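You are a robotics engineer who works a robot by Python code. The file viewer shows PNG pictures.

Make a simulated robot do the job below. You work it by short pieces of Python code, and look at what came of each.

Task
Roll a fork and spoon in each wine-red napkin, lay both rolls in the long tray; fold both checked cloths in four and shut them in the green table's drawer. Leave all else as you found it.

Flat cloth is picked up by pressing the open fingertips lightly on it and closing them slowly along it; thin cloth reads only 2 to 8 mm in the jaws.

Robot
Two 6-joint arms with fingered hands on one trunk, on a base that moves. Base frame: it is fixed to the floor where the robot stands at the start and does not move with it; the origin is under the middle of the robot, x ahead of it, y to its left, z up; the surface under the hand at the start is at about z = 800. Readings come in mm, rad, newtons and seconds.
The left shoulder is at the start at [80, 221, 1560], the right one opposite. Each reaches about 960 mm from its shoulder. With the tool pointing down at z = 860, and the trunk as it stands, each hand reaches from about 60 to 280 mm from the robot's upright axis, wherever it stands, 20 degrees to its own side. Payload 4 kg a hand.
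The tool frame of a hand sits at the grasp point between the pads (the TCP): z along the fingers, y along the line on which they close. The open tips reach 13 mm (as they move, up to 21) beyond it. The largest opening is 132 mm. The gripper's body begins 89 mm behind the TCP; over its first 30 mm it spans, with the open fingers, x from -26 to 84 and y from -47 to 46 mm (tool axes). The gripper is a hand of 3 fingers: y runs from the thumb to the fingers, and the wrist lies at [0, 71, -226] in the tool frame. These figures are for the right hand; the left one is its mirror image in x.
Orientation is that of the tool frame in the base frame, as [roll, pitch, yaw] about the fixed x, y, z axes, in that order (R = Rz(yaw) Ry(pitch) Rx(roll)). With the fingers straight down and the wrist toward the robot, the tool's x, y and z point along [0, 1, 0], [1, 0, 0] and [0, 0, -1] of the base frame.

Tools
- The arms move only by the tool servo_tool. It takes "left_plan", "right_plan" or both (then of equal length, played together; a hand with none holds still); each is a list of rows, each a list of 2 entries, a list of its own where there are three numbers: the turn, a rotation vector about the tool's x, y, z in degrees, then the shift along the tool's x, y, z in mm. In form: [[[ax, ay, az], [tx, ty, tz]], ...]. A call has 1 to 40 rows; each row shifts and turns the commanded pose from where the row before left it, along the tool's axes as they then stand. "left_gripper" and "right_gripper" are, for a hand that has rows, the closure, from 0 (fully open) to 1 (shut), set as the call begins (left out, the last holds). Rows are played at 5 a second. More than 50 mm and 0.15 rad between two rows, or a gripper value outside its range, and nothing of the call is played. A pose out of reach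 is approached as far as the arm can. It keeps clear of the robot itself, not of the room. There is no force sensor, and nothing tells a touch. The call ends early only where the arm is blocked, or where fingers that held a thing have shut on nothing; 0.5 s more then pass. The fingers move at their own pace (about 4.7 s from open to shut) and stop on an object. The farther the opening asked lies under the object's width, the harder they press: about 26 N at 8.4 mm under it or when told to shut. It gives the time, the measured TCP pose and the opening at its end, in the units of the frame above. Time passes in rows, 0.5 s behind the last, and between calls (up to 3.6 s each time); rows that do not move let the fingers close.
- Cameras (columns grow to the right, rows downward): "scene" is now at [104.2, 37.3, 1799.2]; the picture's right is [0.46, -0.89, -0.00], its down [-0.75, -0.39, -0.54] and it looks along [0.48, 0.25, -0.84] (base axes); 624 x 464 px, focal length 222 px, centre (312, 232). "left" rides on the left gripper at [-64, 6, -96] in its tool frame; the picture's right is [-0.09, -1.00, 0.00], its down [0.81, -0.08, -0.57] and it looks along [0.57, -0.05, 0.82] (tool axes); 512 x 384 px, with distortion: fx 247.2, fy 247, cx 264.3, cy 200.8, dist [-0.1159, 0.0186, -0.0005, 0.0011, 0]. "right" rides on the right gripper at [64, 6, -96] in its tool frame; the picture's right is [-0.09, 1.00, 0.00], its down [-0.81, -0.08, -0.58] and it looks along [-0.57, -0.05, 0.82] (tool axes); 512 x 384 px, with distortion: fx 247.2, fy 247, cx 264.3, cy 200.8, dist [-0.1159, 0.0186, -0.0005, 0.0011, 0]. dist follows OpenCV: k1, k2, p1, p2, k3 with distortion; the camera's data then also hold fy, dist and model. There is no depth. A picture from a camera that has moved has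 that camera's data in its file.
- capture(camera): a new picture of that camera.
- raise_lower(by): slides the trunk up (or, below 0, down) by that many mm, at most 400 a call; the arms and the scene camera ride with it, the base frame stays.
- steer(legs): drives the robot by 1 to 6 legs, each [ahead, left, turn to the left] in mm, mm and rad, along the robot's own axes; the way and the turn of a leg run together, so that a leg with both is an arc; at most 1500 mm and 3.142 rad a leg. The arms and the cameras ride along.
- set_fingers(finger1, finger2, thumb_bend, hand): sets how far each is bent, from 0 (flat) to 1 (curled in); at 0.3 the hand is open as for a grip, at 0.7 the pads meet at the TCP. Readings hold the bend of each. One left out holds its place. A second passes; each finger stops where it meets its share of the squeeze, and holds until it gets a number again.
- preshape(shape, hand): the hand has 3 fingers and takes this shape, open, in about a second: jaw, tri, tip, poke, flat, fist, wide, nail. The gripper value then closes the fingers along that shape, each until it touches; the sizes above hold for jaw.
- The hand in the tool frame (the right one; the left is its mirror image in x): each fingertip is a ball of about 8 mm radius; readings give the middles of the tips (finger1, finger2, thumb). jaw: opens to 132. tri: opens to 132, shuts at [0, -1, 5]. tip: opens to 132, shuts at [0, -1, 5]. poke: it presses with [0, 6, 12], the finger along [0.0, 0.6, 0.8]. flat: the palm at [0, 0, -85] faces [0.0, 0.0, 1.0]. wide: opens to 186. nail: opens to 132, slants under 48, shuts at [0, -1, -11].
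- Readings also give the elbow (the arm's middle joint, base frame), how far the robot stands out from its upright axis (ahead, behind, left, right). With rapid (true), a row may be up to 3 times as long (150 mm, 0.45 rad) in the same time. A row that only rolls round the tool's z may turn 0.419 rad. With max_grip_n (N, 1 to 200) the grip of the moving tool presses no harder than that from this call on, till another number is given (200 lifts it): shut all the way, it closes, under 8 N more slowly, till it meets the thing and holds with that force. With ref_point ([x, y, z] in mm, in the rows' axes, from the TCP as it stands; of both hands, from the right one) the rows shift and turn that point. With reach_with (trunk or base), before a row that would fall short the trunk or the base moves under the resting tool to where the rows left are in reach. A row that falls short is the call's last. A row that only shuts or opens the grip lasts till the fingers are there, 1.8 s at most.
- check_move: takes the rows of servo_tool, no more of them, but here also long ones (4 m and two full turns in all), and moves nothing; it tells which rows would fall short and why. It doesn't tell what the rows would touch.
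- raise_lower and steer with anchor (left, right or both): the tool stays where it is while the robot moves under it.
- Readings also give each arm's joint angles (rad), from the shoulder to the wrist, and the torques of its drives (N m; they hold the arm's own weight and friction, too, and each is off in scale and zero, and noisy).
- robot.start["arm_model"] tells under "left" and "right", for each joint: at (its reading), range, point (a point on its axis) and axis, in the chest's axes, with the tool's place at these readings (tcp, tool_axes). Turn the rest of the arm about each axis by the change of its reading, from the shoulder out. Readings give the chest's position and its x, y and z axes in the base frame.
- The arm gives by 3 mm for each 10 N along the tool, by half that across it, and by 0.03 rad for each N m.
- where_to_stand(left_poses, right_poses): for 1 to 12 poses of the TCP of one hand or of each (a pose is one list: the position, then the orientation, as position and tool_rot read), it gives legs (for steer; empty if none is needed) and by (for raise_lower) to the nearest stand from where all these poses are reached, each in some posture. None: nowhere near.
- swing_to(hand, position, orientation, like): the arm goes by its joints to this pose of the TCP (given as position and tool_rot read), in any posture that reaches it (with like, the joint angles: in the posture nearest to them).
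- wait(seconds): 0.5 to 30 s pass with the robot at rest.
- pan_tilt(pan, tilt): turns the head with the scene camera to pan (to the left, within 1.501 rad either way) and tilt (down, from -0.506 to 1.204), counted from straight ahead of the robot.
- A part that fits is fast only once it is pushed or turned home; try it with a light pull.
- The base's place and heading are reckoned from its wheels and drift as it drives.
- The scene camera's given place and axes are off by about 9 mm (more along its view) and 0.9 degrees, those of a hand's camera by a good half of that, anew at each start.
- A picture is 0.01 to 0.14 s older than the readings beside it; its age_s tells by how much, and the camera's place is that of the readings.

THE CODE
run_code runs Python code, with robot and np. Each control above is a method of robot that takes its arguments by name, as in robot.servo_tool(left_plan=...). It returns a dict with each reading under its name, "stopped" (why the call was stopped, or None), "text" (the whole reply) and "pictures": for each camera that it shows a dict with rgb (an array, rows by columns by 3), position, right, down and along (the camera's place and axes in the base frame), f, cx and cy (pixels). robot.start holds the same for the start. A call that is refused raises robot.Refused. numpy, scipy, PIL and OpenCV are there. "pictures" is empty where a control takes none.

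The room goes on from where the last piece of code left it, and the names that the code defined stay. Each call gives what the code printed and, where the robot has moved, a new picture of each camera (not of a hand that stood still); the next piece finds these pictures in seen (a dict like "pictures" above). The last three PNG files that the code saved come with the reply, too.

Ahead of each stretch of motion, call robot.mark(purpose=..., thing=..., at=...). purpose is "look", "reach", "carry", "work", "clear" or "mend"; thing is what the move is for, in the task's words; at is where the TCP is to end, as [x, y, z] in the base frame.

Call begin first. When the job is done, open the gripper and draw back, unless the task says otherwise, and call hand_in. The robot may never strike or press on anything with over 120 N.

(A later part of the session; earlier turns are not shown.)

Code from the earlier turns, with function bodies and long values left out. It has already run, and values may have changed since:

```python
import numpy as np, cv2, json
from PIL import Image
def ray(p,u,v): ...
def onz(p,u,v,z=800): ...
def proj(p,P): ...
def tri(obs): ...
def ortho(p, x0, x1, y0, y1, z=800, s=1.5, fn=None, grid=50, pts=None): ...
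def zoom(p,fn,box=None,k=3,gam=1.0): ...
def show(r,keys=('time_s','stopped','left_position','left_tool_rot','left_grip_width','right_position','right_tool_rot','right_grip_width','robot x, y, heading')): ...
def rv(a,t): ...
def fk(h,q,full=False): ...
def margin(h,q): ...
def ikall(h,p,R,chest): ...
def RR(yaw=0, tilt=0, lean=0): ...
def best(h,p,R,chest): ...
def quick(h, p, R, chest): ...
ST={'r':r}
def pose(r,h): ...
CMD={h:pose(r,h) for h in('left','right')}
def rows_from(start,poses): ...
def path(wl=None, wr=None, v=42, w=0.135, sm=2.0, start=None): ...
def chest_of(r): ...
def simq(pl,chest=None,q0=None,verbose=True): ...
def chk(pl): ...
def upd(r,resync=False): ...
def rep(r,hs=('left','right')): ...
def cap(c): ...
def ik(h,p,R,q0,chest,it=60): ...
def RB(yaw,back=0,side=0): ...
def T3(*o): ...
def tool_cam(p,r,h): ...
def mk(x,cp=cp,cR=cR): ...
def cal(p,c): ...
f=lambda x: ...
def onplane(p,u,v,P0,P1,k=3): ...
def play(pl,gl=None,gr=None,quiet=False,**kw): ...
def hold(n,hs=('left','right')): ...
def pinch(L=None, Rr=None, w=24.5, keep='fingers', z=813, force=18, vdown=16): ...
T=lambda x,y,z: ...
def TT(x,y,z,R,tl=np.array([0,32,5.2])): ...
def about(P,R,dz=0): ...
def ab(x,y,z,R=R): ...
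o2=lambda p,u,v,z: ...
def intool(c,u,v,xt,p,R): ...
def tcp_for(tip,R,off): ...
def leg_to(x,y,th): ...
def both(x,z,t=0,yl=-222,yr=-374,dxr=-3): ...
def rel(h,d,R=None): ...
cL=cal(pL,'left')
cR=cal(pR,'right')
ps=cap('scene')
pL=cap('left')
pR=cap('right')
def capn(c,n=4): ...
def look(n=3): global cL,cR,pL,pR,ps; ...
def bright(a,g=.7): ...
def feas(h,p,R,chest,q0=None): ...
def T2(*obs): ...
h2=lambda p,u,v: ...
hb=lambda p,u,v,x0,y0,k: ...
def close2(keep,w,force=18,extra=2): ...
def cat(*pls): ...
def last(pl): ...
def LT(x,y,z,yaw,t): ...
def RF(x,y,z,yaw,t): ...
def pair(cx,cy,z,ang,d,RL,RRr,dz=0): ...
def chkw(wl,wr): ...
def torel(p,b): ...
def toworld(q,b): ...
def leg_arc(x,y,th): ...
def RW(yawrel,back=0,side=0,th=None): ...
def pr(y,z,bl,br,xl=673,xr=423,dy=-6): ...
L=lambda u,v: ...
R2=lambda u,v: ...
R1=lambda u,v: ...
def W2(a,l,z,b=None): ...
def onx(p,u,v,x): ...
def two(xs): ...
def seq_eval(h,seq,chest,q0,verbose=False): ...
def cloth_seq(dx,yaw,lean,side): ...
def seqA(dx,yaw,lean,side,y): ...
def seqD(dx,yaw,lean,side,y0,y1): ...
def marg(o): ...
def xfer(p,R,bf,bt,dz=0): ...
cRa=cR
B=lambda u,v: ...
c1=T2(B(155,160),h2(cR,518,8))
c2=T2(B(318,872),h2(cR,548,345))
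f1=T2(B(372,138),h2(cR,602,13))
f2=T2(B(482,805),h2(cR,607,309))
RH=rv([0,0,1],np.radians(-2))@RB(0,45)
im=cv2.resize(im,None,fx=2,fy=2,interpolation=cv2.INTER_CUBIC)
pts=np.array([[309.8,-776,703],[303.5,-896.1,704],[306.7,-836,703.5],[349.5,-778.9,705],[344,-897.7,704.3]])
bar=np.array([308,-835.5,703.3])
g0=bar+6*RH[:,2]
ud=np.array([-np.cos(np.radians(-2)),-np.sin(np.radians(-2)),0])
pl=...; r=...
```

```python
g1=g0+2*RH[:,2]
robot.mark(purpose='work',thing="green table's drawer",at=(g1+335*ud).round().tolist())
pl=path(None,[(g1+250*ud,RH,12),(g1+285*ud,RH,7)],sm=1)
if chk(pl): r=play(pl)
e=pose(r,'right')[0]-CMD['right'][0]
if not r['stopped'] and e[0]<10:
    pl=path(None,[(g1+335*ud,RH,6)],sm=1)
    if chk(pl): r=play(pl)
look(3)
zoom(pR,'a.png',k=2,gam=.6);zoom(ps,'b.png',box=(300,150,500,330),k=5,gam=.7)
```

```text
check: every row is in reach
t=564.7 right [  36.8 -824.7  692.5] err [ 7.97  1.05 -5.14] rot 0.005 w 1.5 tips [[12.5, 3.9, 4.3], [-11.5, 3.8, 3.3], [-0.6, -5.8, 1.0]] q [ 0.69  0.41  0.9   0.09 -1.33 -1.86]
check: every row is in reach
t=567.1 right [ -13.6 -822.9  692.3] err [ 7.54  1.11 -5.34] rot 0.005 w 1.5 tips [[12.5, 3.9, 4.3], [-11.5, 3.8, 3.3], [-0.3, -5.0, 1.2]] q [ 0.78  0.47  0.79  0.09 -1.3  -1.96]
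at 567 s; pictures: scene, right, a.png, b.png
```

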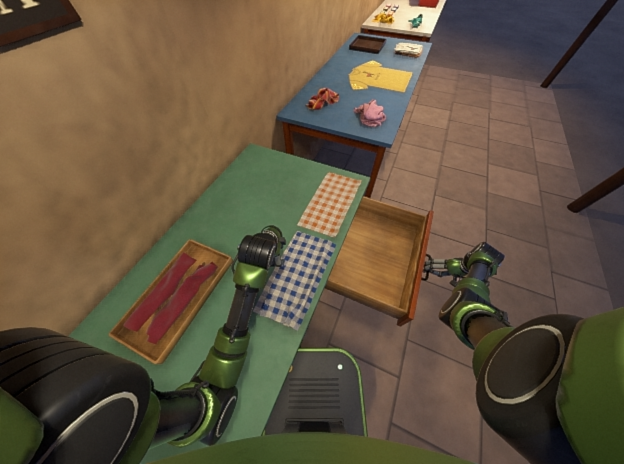

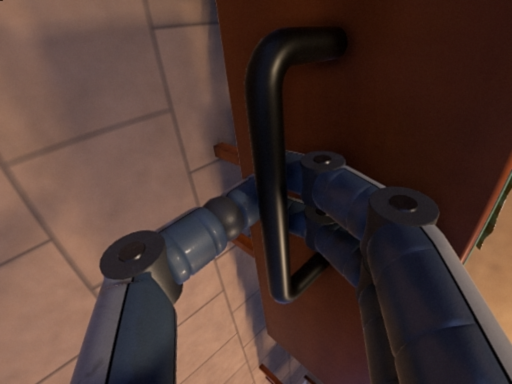

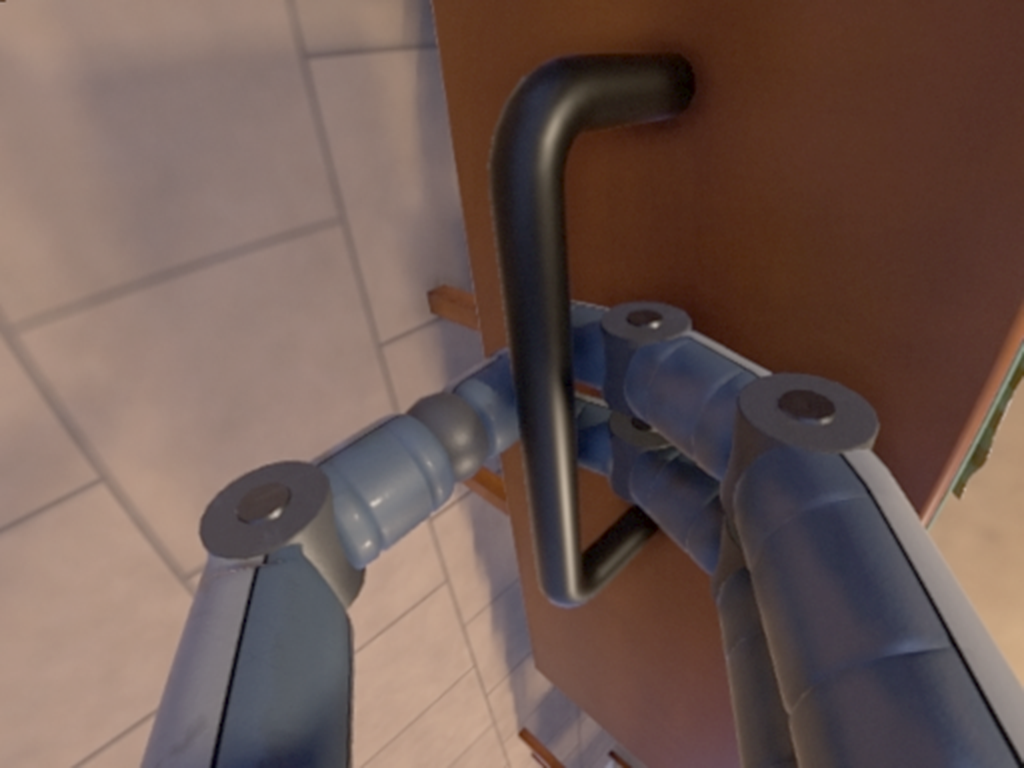

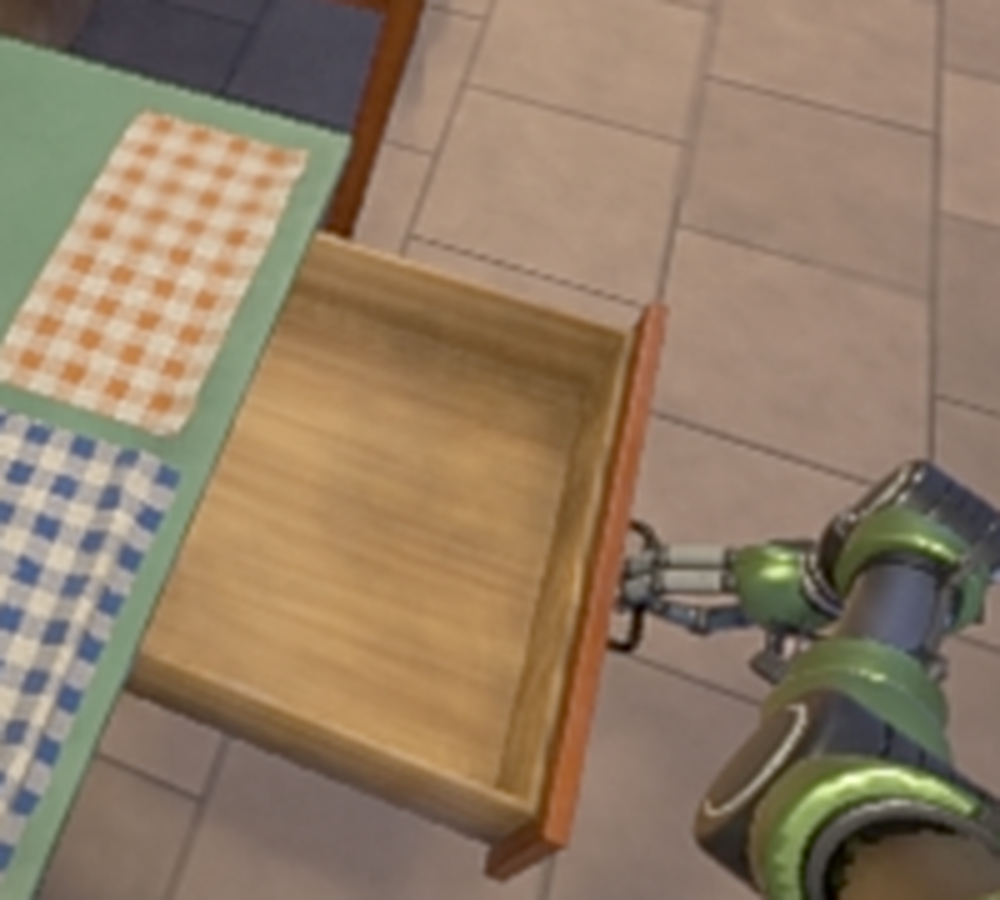

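```python
pr=pose(ST['r'],'right')[0]
def plan_pre(yl,ll,yr,lr,xl=517,xr=403,y=-556,z=866):
    L0=CMD['left']
    wr=[(pr-42*RH[:,2],RH,20),([-40,-790,850],RB(15,35)),([180,-670,900],RB(55,18)),([370,-575,890],RB(yr,lr+2)),([xr,y,z],RB(yr,lr),24)]
    wl=[L0,L0,L0,([xl+8,y-6,882],RB(yl,ll,3)),([xl,y,z],RB(yl,ll),24)]
    return wl,wr
for yl,ll,yr,lr in ((110,-4,92,6),(108,0,95,6),(108,-3,100,8),(110,-6,100,10),(107,0,90,0)):
    wl,wr=plan_pre(yl,ll,yr,lr)
    wl+=[([517,-556,812],RB(yl,ll)),([510,-570,900],RB(yl,ll,8)),([480,-610,990],RB(yl,ll,15)),([330,-680,990],RB(yl,ll,15))]
    wr+=[([403,-556,812],RB(yr,lr)),([396,-570,900],RB(yr,lr,8)),([366,-610,990],RB(yr,lr,15)),([216,-680,990],RB(yr,lr,15))]
    print(yl,ll,yr,lr,chkw(wl,wr))
```

```text
110 -4 92 6 OK
108 0 95 6 OK
108 -3 100 8 OK
110 -6 100 10 OK
107 0 90 0 OK
at 567 s; pictures: scene
```

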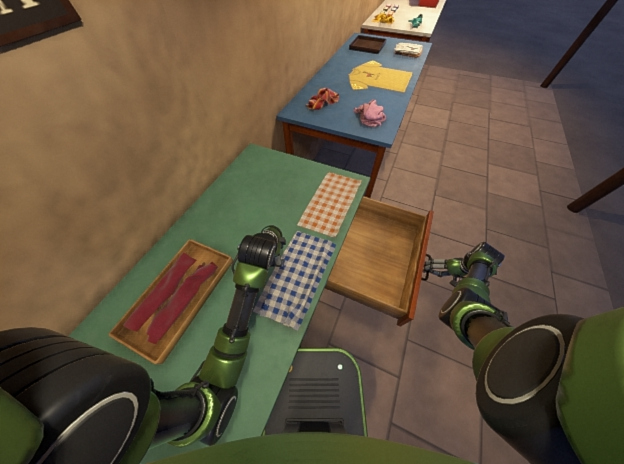

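```python
for sep in (100,85,70,55):
    wl,wr=plan_pre(107,0,90,0,xr=517-sep);print(sep,chkw(wl,wr))
for sep in (100,85,70,55):
    wl,wr=plan_pre(107,0,90,6,xr=517-sep);print('lean',sep,chkw(wl,wr))
for yl in (100,102,104,106):
    print(yl,feas('left',np.array([517,-556,812.]),RB(yl,0),chest_of(ST['r'])))
```

```text
100 left hand would fall short: row 5 (row 5: the arm would meet the other arm; short by 7.0 mm and 0.017 rad; another posture of the arm reaches the last
85 right hand would fall short: row 5 (row 5: the arm would meet the other arm; short by 19.0 mm and 0.017 rad; the last pose is in reach with the trunk 
70 left hand would fall short: row 5 (row 5: the arm would meet the other arm; short by 10.0 mm and 0.035 rad; another posture of the arm reaches the las | right hand would fall short: row 5 (row 5: the arm would meet the other arm; short by 28.0 mm and 0.017 rad; the last pose is in reach with the trunk 
55 left hand would fall short: row 5 (row 5: the arm would meet the other arm; short by 6.0 mm and 0.017 rad; another posture of the arm reaches the last | right hand would fall short: row 5 (row 5: the arm would meet the other arm; short by 44.0 mm and 0.017 rad; the last pose is in reach with the trunk 
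lean 100 OK
lean 85 OK
lean 70 right hand would fall short: row 5 (row 5: the arm would meet the other arm; short by 10.0 mm and 0.0 rad; another posture of the arm reaches the last
lean 55 right hand would fall short: row 5 (row 5: the arm would meet the other arm; short by 24.0 mm and 0.017 rad; the last pose is in reach with the trunk 
100 (array([-0.31, -0.17,  2.  , -0.07, -1.14, -3.  ]), np.float64(0.034))
102 (array([-0.32, -0.17,  2.  , -0.1 , -1.15, -2.99]), np.float64(0.0))
104 (array([-0.32, -0.17,  2.  , -0.13, -1.15, -2.95]), np.float64(0.0))
106 (array([-0.33, -0.17,  2.  , -0.16, -1.16, -2.9 ]), np.float64(0.0))
at 567 s; pictures: scene
```

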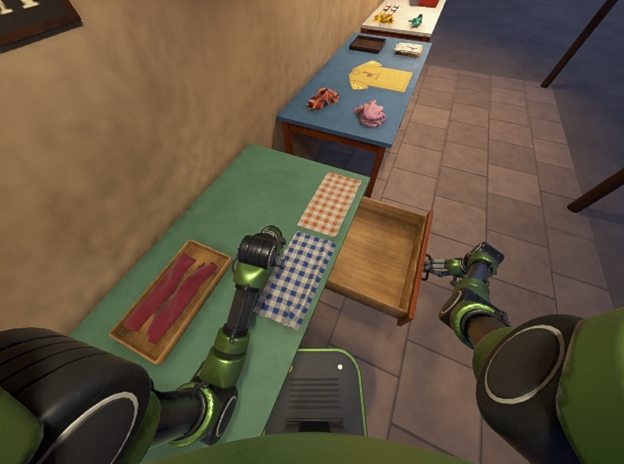

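```python
robot.mark(purpose='clear',thing="green table's drawer",at=(pr-42*RH[:,2]).round().tolist())
r=play({'right':[(pr-4*RH[:,2],RH)]*5},gr=0.74,quiet=True)
robot.mark(purpose='reach',thing='blue checked cloth',at=[403,-556,866])
wl,wr=plan_pre(106,0,88,3)
pl=path(wl,wr,v=44,w=0.145,sm=2);print(len(pl['left']))
if chk(pl): r=play(pl)
look(3)
a=ortho(cL,340,600,-700,-420,z=806,s=3.4,grid=20);Image.fromarray(bright(a,.7)).save('a.png')
a=ortho(cR,340,600,-700,-420,z=806,s=3.4,grid=20);Image.fromarray(bright(a,.7)).save('b.png')
```

```text
20
check: every row is in reach
t=574.2 left [ 517.2 -554.6  865.7] err [ 0.2  1.4 -0.3] rot 0.003 w 36.1 tips [[-11.8, 25.8, 5.6], [12.3, 25.6, 4.5], [-0.3, -26.8, 4.3]] q [-0.34 -0.13  2.14 -0.15 -1.32 -2.92]
t=574.2 right [ 402.3 -555.3  864.8] err [-0.7  0.7 -1.2] rot 0.002 w 35.0 tips [[11.6, 24.8, 5.3], [-11.8, 26.7, 5.7], [-0.6, -26.3, 3.8]] q [-0.76 -0.04  2.04 -0.62 -1.63 -2.1 ]
at 574 s; pictures: scene, right, left, a.png, b.png
```

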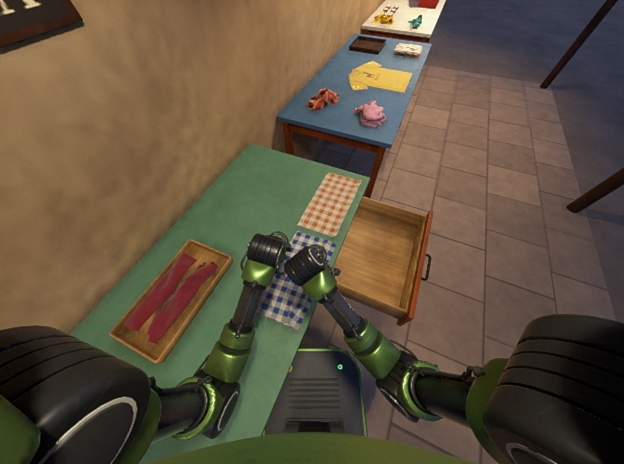

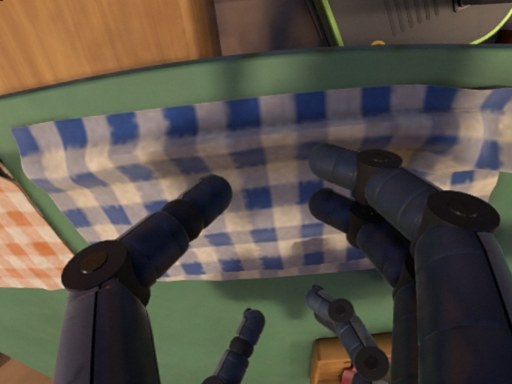

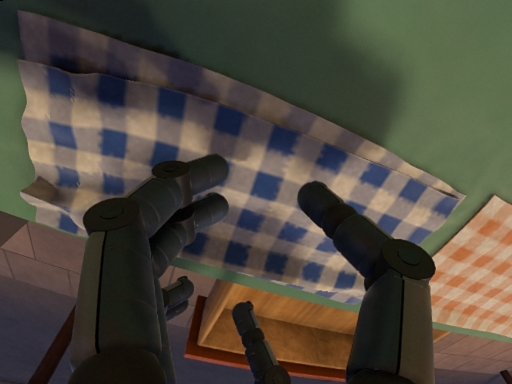

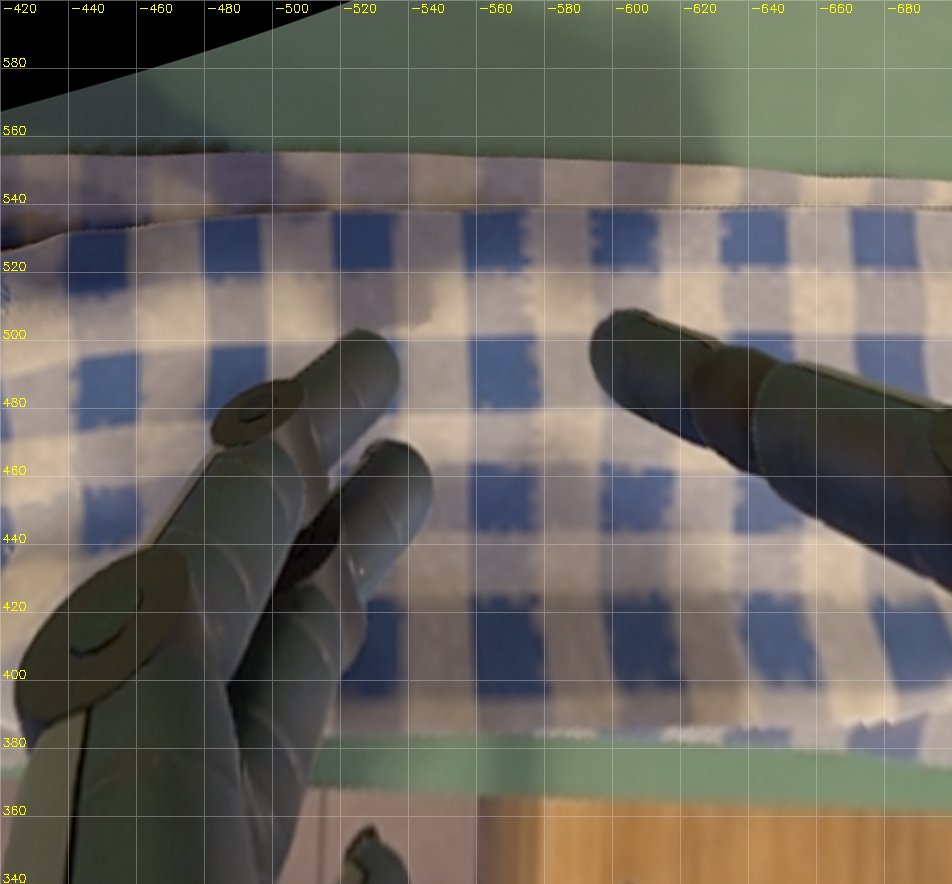

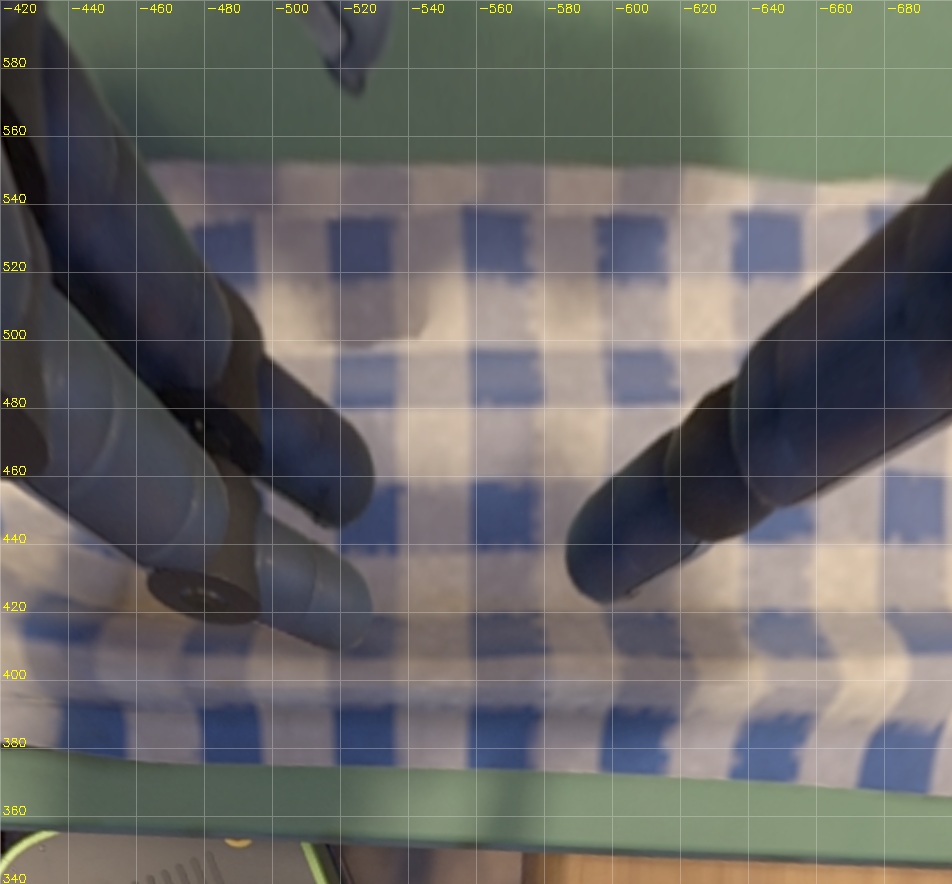

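```python
robot.mark(purpose='reach',thing='blue checked cloth',at=[404,-558,813])
Ra,Rb=RB(103.5,0),RB(88,2.5)
pl=path([([519,-558.7,830],RB(104.5,0)),([519,-558.7,812.8],Ra,7)],[([404.5,-558.2,830],Rb),([404.5,-558.2,812.8],Rb,7)],v=20,sm=1)
if chk(pl):
    r=play(pl)
    r=close2({'left':'none','right':'none'},35)
    look(2)
    zoom(pL,'a.png',k=2,gam=.7);zoom(pR,'b.png',k=2,gam=.7)
```

```text
check: every row is in reach
t=576.0 left [ 519.5 -557.4  815.6] err [0.5 1.3 2.8] rot 0.004 w 36.5 tips [[-11.8, 25.8, 5.6], [12.3, 25.6, 4.5], [-0.3, -26.8, 4.3]] q [-0.33 -0.16  2.01 -0.12 -1.16 -2.96]
t=576.0 right [ 404.2 -557.3  815. ] err [-0.3  0.9  2.2] rot 0.003 w 35.4 tips [[11.6, 24.8, 5.3], [-11.7, 25.3, 5.3], [-0.6, -26.3, 3.8]] q [-0.75 -0.06  1.91 -0.61 -1.51 -2.02]
t=580.0 left [ 518.9 -558.   815.4] err [-0.1  0.7  2.6] rot 0.006 w 1.3 tips [[-11.6, 6.6, 3.8], [12.2, 7.3, 5.1], [0.0, -9.1, 4.1]] q [-0.32 -0.16  2.01 -0.12 -1.16 -2.96]
t=580.0 right [ 404.9 -558.1  815.5] err [0.4 0.1 2.7] rot 0.007 w 0.0 tips [[12.0, 10.2, 4.9], [-12.0, 6.6, 4.9], [0.3, -7.8, 4.2]] q [-0.75 -0.06  1.91 -0.62 -1.51 -2.02]
at 580 s; pictures: scene, right, left, a.png, b.png
```

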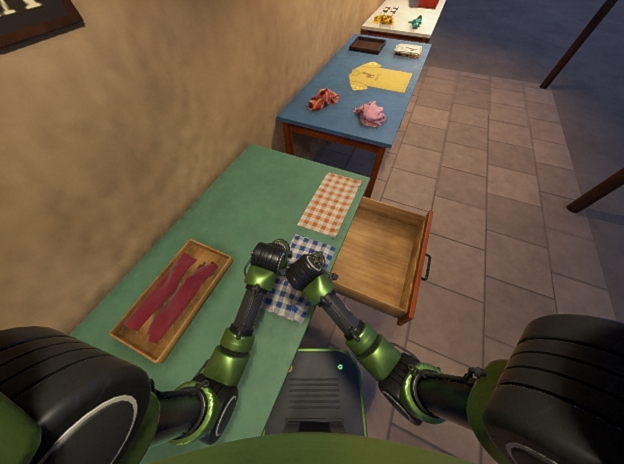

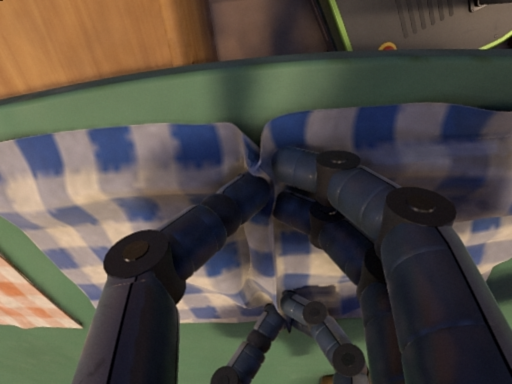

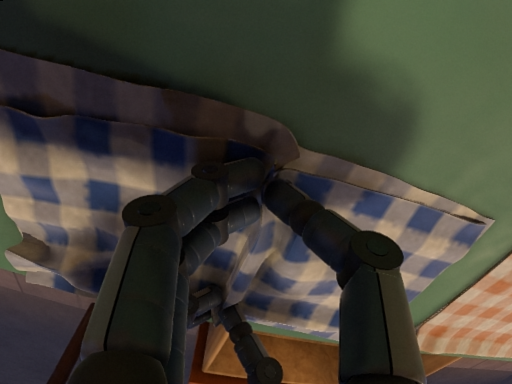

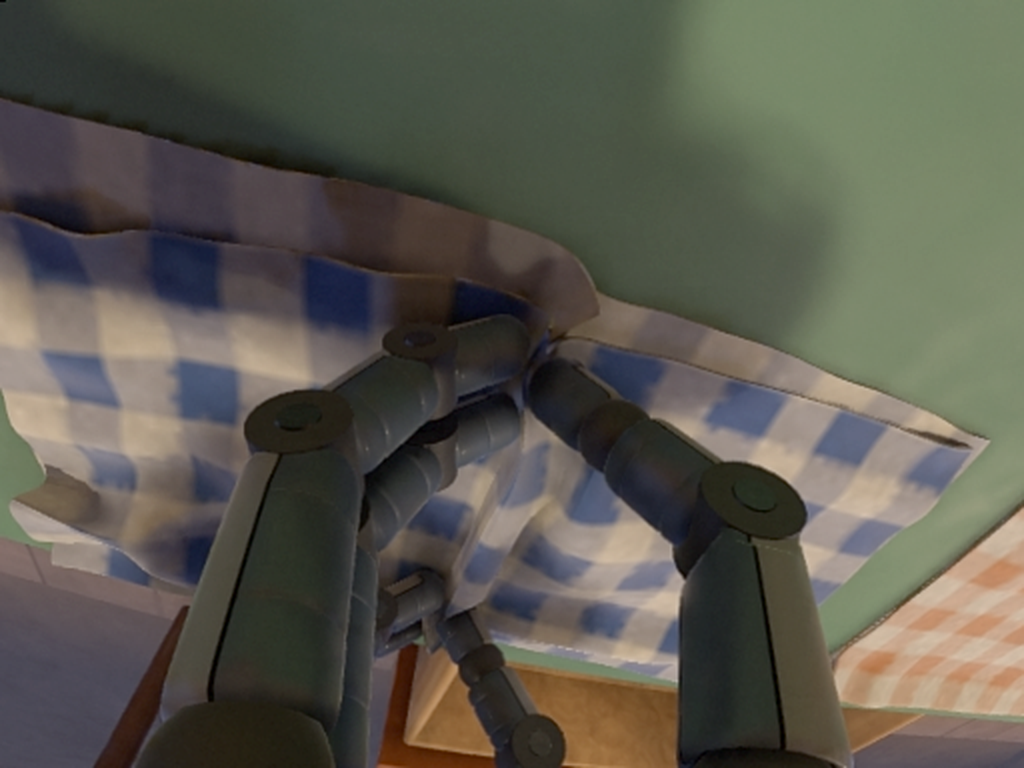

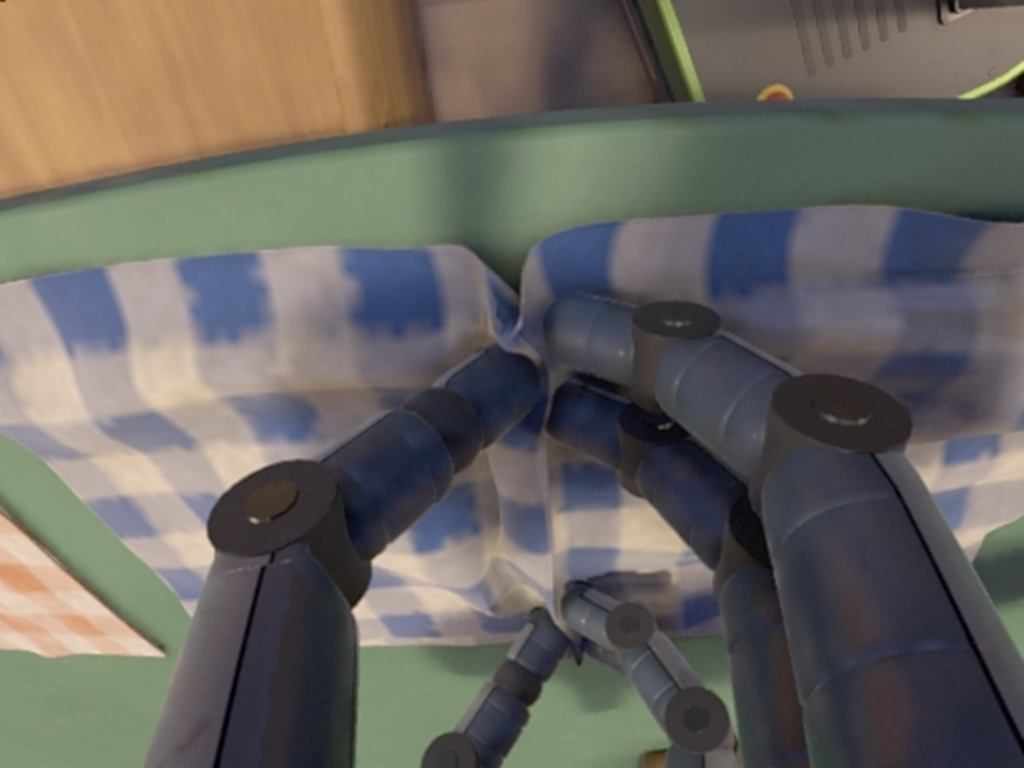

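```python
robot.mark(purpose='work',thing='blue checked cloth',at=[140,-860,960])
def tw(cx,cy,z,side,yl=104,v=None,sep=115,lr=3):
    a=(np.array([cx+sep/2,cy-0.3-sep*0.013,z]),RB(yl,0,side));b=(np.array([cx-sep/2,cy+sep*0.013,z]),RB(88,lr,side))
    return (a+(v,),b+(v,)) if v else (a,b)
W=[tw(461,-561,900,4,107,24),tw(452,-585,1003,12,107,28),tw(330,-670,1003,15,104,34),tw(205,-800,985,18,102,34),tw(200,-860,950,18,102,28)]
pl=path([w[0] for w in W],[w[1] for w in W],sm=2.5);print(len(pl['left']))
if chk(pl):
    r=play(pl)
    look(1)
    zoom(pL,'a.png',k=2,gam=.7);zoom(pR,'b.png',k=2,gam=.7);zoom(ps,'c.png',box=(300,150,500,330),k=5,gam=.7)
```

```text
23
check: every row is in reach
t=585.2 left [ 255.7 -861.   949. ] err [-1.8   0.79 -1.  ] rot 0.002 w 1.1 tips [[-11.6, 6.6, 3.8], [12.2, 7.3, 5.1], [0.0, -9.1, 4.1]] q [-0.8   0.67  1.18 -0.58 -1.   -2.4 ]
t=585.2 right [ 140.7 -858.6  950. ] err [-1.8 -0.1  0. ] rot 0.003 w 0.0 tips [[12.2, 6.1, 4.0], [-12.3, 5.6, 6.1], [0.0, -5.5, 4.2]] q [ 0.24  0.1   2.04 -0.12 -1.13 -2.95]
at 585 s; pictures: scene, right, left, a.png, b.png, c.png
```

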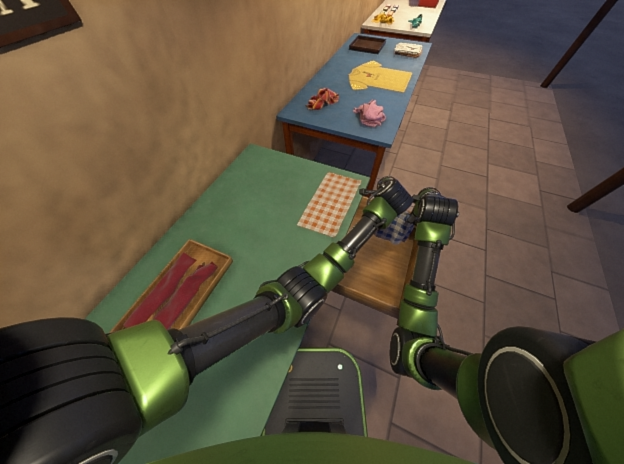

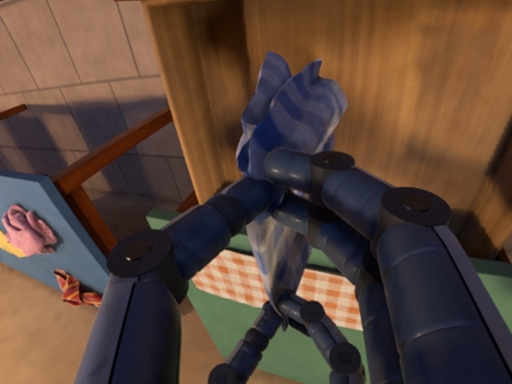

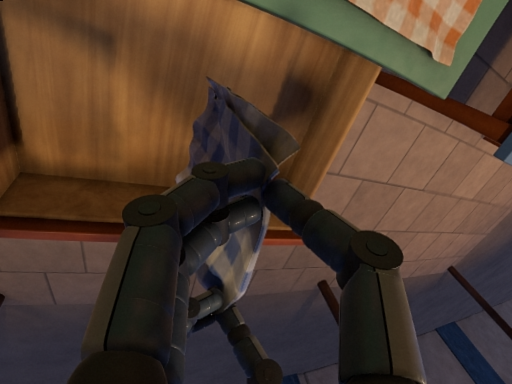

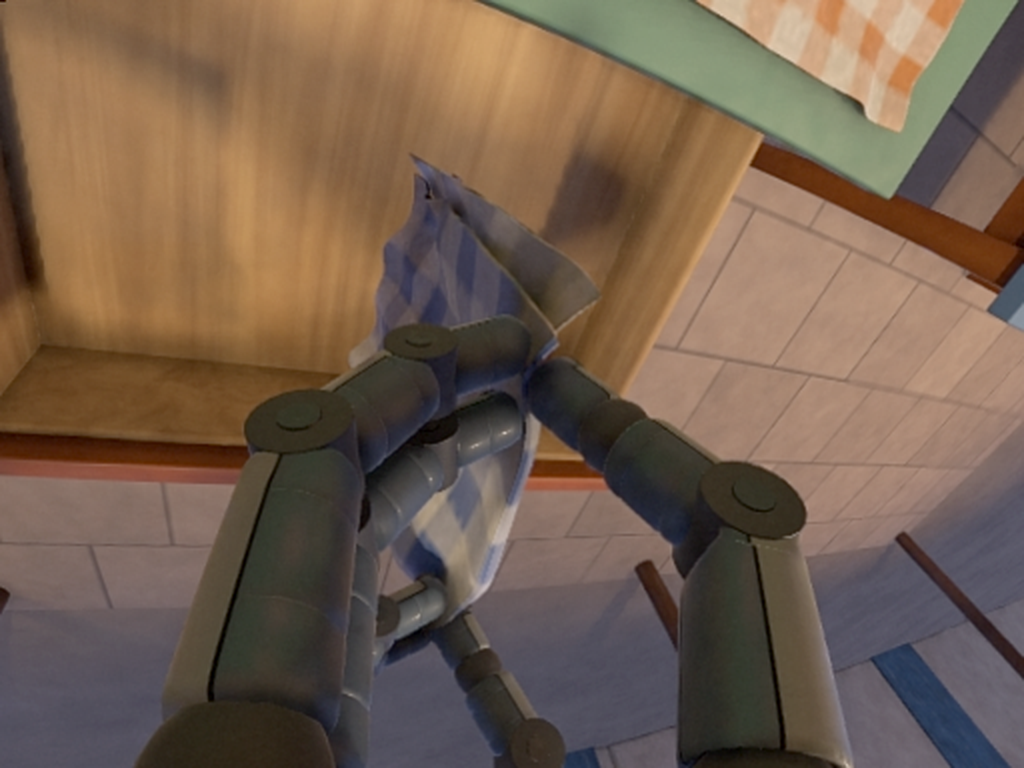

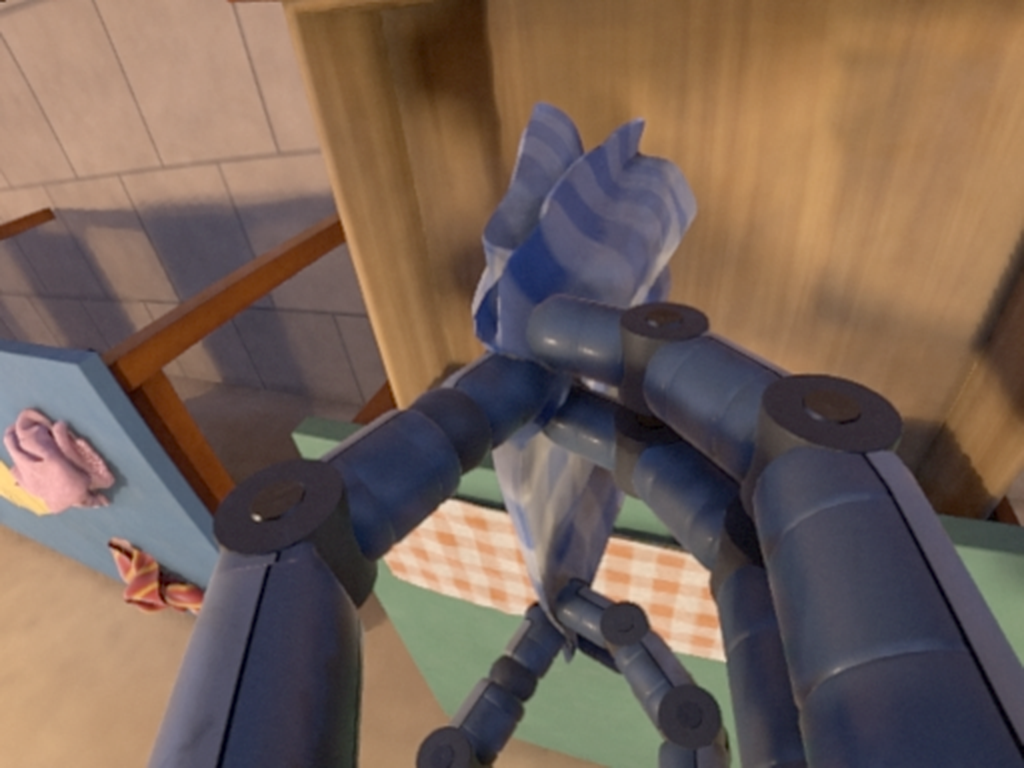

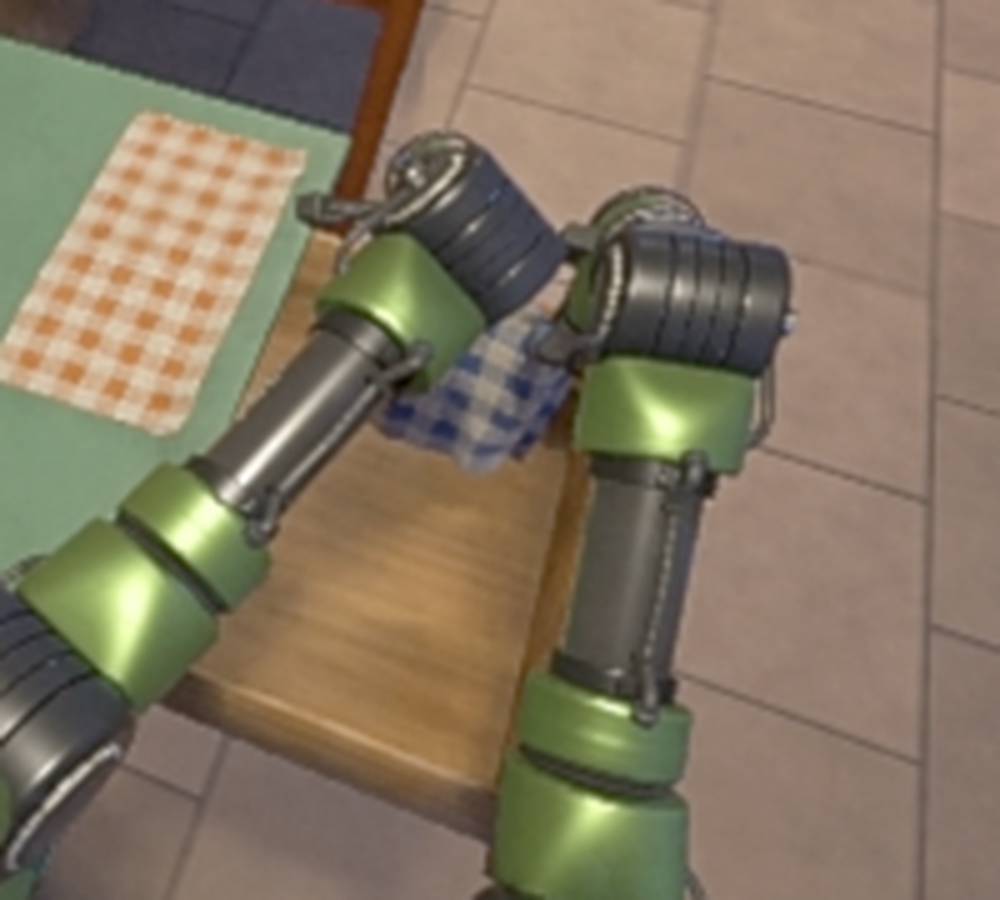

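```python
look(4)
S=lambda u,v:hb(ps,u,v,300,150,5)
def plane(a,b):
    o,d1=ray(*a);_,d2=ray(*b);n=np.cross(d1,d2);return o,n/np.linalg.norm(n)
def hit(a,pl_):
    o,d=ray(*a);o2_,n=pl_;return (o+d*((o2_-o)@n)/(d@n)).round(1)
Pfront=plane(S(583,378),S(500,780))
print('floor/front',hit(h2(cL,43,345),Pfront),hit(h2(cL,335,375),Pfront))
Pright=plane(S(300,283),S(583,378))
print('floor/right',hit(h2(cR,385,30),Pright),hit(h2(cR,438,360),Pright))
Ptr=plane(S(318,233),S(630,328))
print('right wall top outer',hit(h2(cR,287,12),Ptr),hit(h2(cR,398,405),Ptr),hit(h2(cL,762,137),Ptr),hit(h2(cL,622,398),Ptr))
for z in (635,645,655):
    print(z,'LF corner',o2(cL,43,345,z).round(),'left wall L',o2(cL,8,100,z).round(),'left wall R',o2(cR,945,425,z).round(),'right wall R',o2(cR,400,130,z).round(),'scene RF',onz(*S(583,378),z).round())
for z in (735,745,755): print(z,'left wall top inner (scene)',onz(*S(150,662),z).round(),onz(*S(530,800),z).round(),'front wall top inner L',o2(cL,100,438,z).round())
print('panel top L',o2(cL,100,460,771).round(),o2(cL,100,476,771).round(),'table edge L',o2(cL,500,10,801).round(),o2(cL,888,197,801).round(),'R',o2(cR,1000,548,801).round(),o2(cR,293,433,801).round())
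print(cL['position'],cR['position'])
zoom(pL,'a.png',k=2,gam=.6);zoom(pR,'b.png',k=2,gam=.6)
```

```text
floor/front [  33.4 -580.9  615.9] [  34.8 -830.9  633.5]
floor/right [  59.1 -993.2  759.4] [  329.1 -1068.4   683.7]
right wall top outer [  57.5 -930.9  905.9] [  282.2 -1027.6   806.5] [ 327.2 -887.4  956.5] [ 282.9 -860.9  984.1]
635 LF corner [  46. -591.  635.] left wall L [ 233. -607.  635.] left wall R [ 390. -599.  635.] right wall R [  127. -1077.   635.] scene RF [   32. -1098.   635.]
645 LF corner [  53. -597.  645.] left wall L [ 235. -612.  645.] left wall R [ 382. -605.  645.] right wall R [  125. -1071.   645.] scene RF [   35. -1090.   645.]
655 LF corner [  60. -602.  655.] left wall L [ 237. -617.  655.] left wall R [ 374. -610.  655.] right wall R [  124. -1065.   655.] scene RF [   37. -1082.   655.]
735 left wall top inner (scene) [ 341. -600.  735.] [  40. -606.  735.] front wall top inner L [  38. -665.  735.]
745 left wall top inner (scene) [ 341. -596.  745.] [  43. -602.  745.] front wall top inner L [  47. -670.  745.]
755 left wall top inner (scene) [ 340. -592.  755.] [  46. -599.  755.] front wall top inner L [  57. -675.  755.]
panel top L [  52. -679.  771.] [  37. -676.  771.] table edge L [ 343. -870.  801.] [  333. -1151.   801.] R [ 351. -625.  801.] [  337. -1164.   801.]
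[ 323.56 -812.8  1040.55] [  73.42 -825.04 1032.6 ]
at 586 s; pictures: a.png, b.png
```

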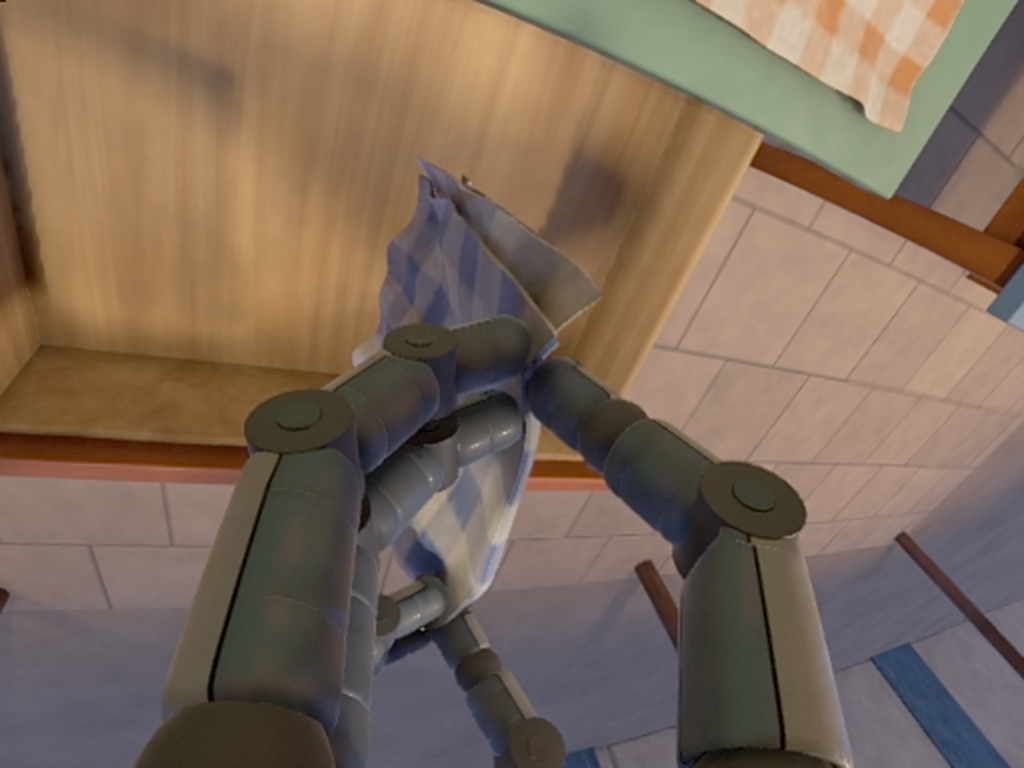

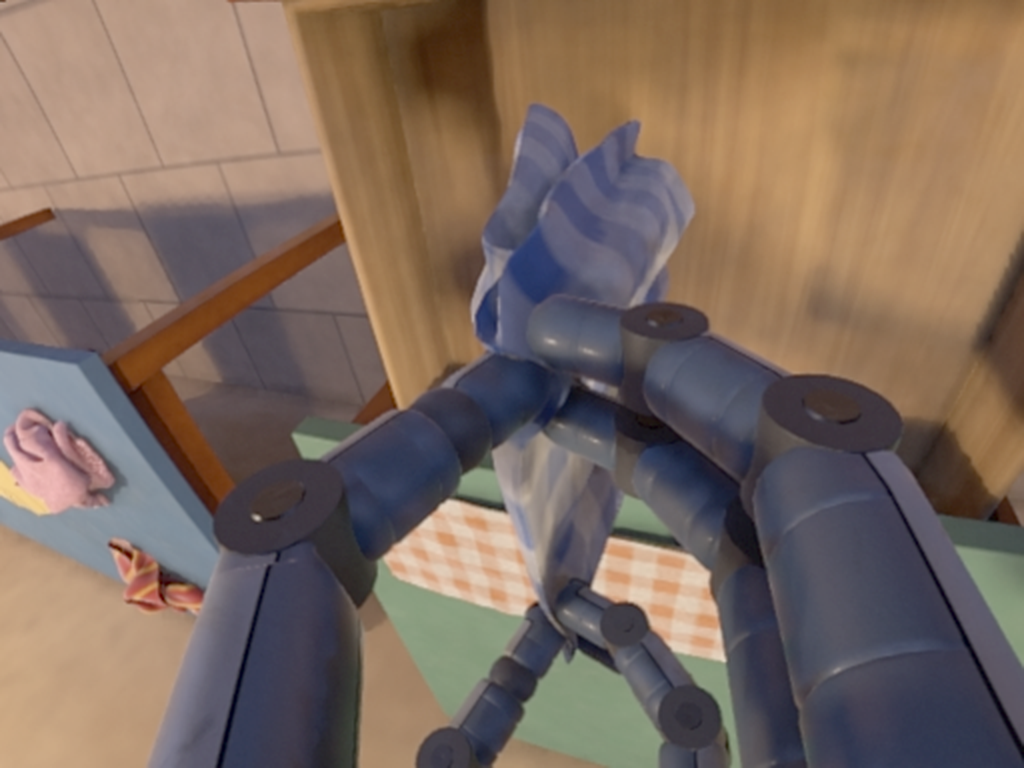

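```python
def td(cx,cy,z,side,v,yl=100,yr=86,sep=115,lr=2):
    return (np.array([cx+sep/2,cy-sep*0.017,z]),RB(yl,0,side),v),(np.array([cx-sep/2,cy+sep*0.017,z]),RB(yr,lr,side),v)
robot.mark(purpose='carry',thing='blue checked cloth',at=[134,-690,686])
W1=[td(187,-915,838,20,22,yr=83)]
p1=path([w[0] for w in W1],[w[1] for w in W1],sm=2.5)
W2_=[td(188,-815,790,16,22,yr=84),td(190,-708,703,9,22),td(190,-692,686,8,12)]
p2=path([w[0] for w in W2_],[w[1] for w in W2_],sm=1.5,start=last(p1))
pl=cat(p1,p2);print(len(pl['left']));simq(pl)
if chk(pl):
    r=play(pl)
    look(3)
    zoom(pL,'a.png',k=2,gam=.6);zoom(pR,'b.png',k=2,gam=.6);zoom(ps,'c.png',box=(300,150,500,330),k=5,gam=.7)
```

```text
24
left 24 rows maxerr 0.344 min [-0.92  0.67  0.03 -1.37 -0.98 -2.39] max [-0.77  1.07  1.15 -0.57 -0.47 -1.26] maxstep 0.28
right 24 rows maxerr 0.000 min [ 0.15 -0.3   1.62 -0.33 -1.12 -2.93] max [ 0.24  0.15  2.01 -0.14 -0.62 -2.64] maxstep 0.07
check: left hand would fall short: row 8 (row 8: the arm is stretched; short by 9.0 mm and 0.0 rad; another posture of the arm reaches the last pose; with reach_with the robot looks for a place from which the rows are in reach)
left fingertips at the last pose, as now bent (base frame): [[258.0, -684.0, 680.0], [235.0, -689.0, 680.0], [249.0, -702.0, 683.0]]
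right fingertips at the last pose, as now bent (base frame): [[120.0, -684.0, 680.0], [144.0, -686.0, 679.0], [132.0, -697.0, 682.0]]
at 586 s; pictures: scene
```

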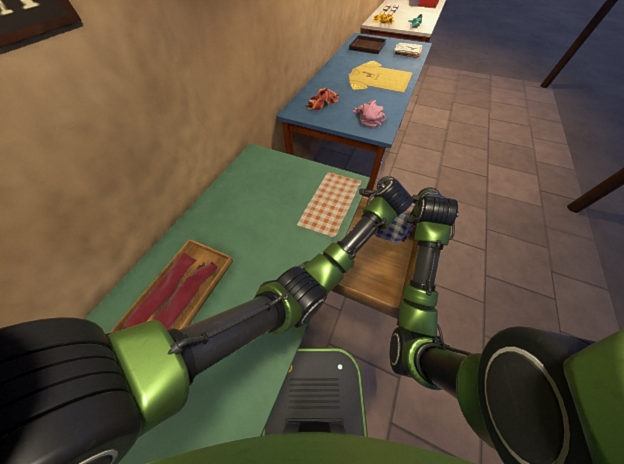

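```python
robot.mark(purpose='carry',thing='blue checked cloth',at=[134,-690,686])
r=upd(robot.raise_lower(by=-60),True);print(r['chest position'],r['stopped'])
W1=[td(187,-912,838,21,20,yr=83)]
p1=path([w[0] for w in W1],[w[1] for w in W1],sm=2)
W2_=[td(188,-812,790,18,22,yr=84),td(190,-708,703,9,22),td(190,-692,686,8,12)]
p2=path([w[0] for w in W2_],[w[1] for w in W2_],sm=1.5,start=last(p1))
pl=cat(p1,p2);print(len(pl['left']));simq(pl)
if chk(pl):
    r=play(pl)
    look(3)
    zoom(pL,'a.png',k=2,gam=.6);zoom(pR,'b.png',k=2,gam=.6);zoom(ps,'c.png',box=(300,150,500,330),k=5,gam=.7)
```

```text
[247.7, -184.9, 1299.3] None
21
left 21 rows maxerr 0.001 min [-0.91  0.3   0.68 -0.77 -0.97 -2.39] max [-0.78  0.84  1.23 -0.58 -0.68 -2.15] maxstep 0.13
right 21 rows maxerr 0.001 min [ 0.15 -0.33  1.78 -0.27 -1.11 -2.93] max [ 0.24  0.16  2.01 -0.13 -0.79 -2.71] maxstep 0.06
check: every row is in reach
t=592.3 left [ 247.2 -694.   686.5] err [-0.3  -0.04  0.5 ] rot 0.007 w 1.1 tips [[-11.6, 6.6, 3.8], [12.2, 7.3, 5.1], [0.5, -7.7, 3.6]] q [-0.92  0.3   1.23 -0.63 -0.92 -2.2 ]
t=592.3 right [ 132.3 -689.8  686.7] err [-0.2   0.25  0.7 ] rot 0.006 w 0.0 tips [[12.2, 6.1, 4.0], [-12.3, 5.6, 6.1], [0.0, -5.5, 4.2]] q [ 0.17 -0.34  1.92 -0.26 -0.78 -2.72]
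at 592 s; pictures: scene, right, left, a.png, b.png, c.png
```

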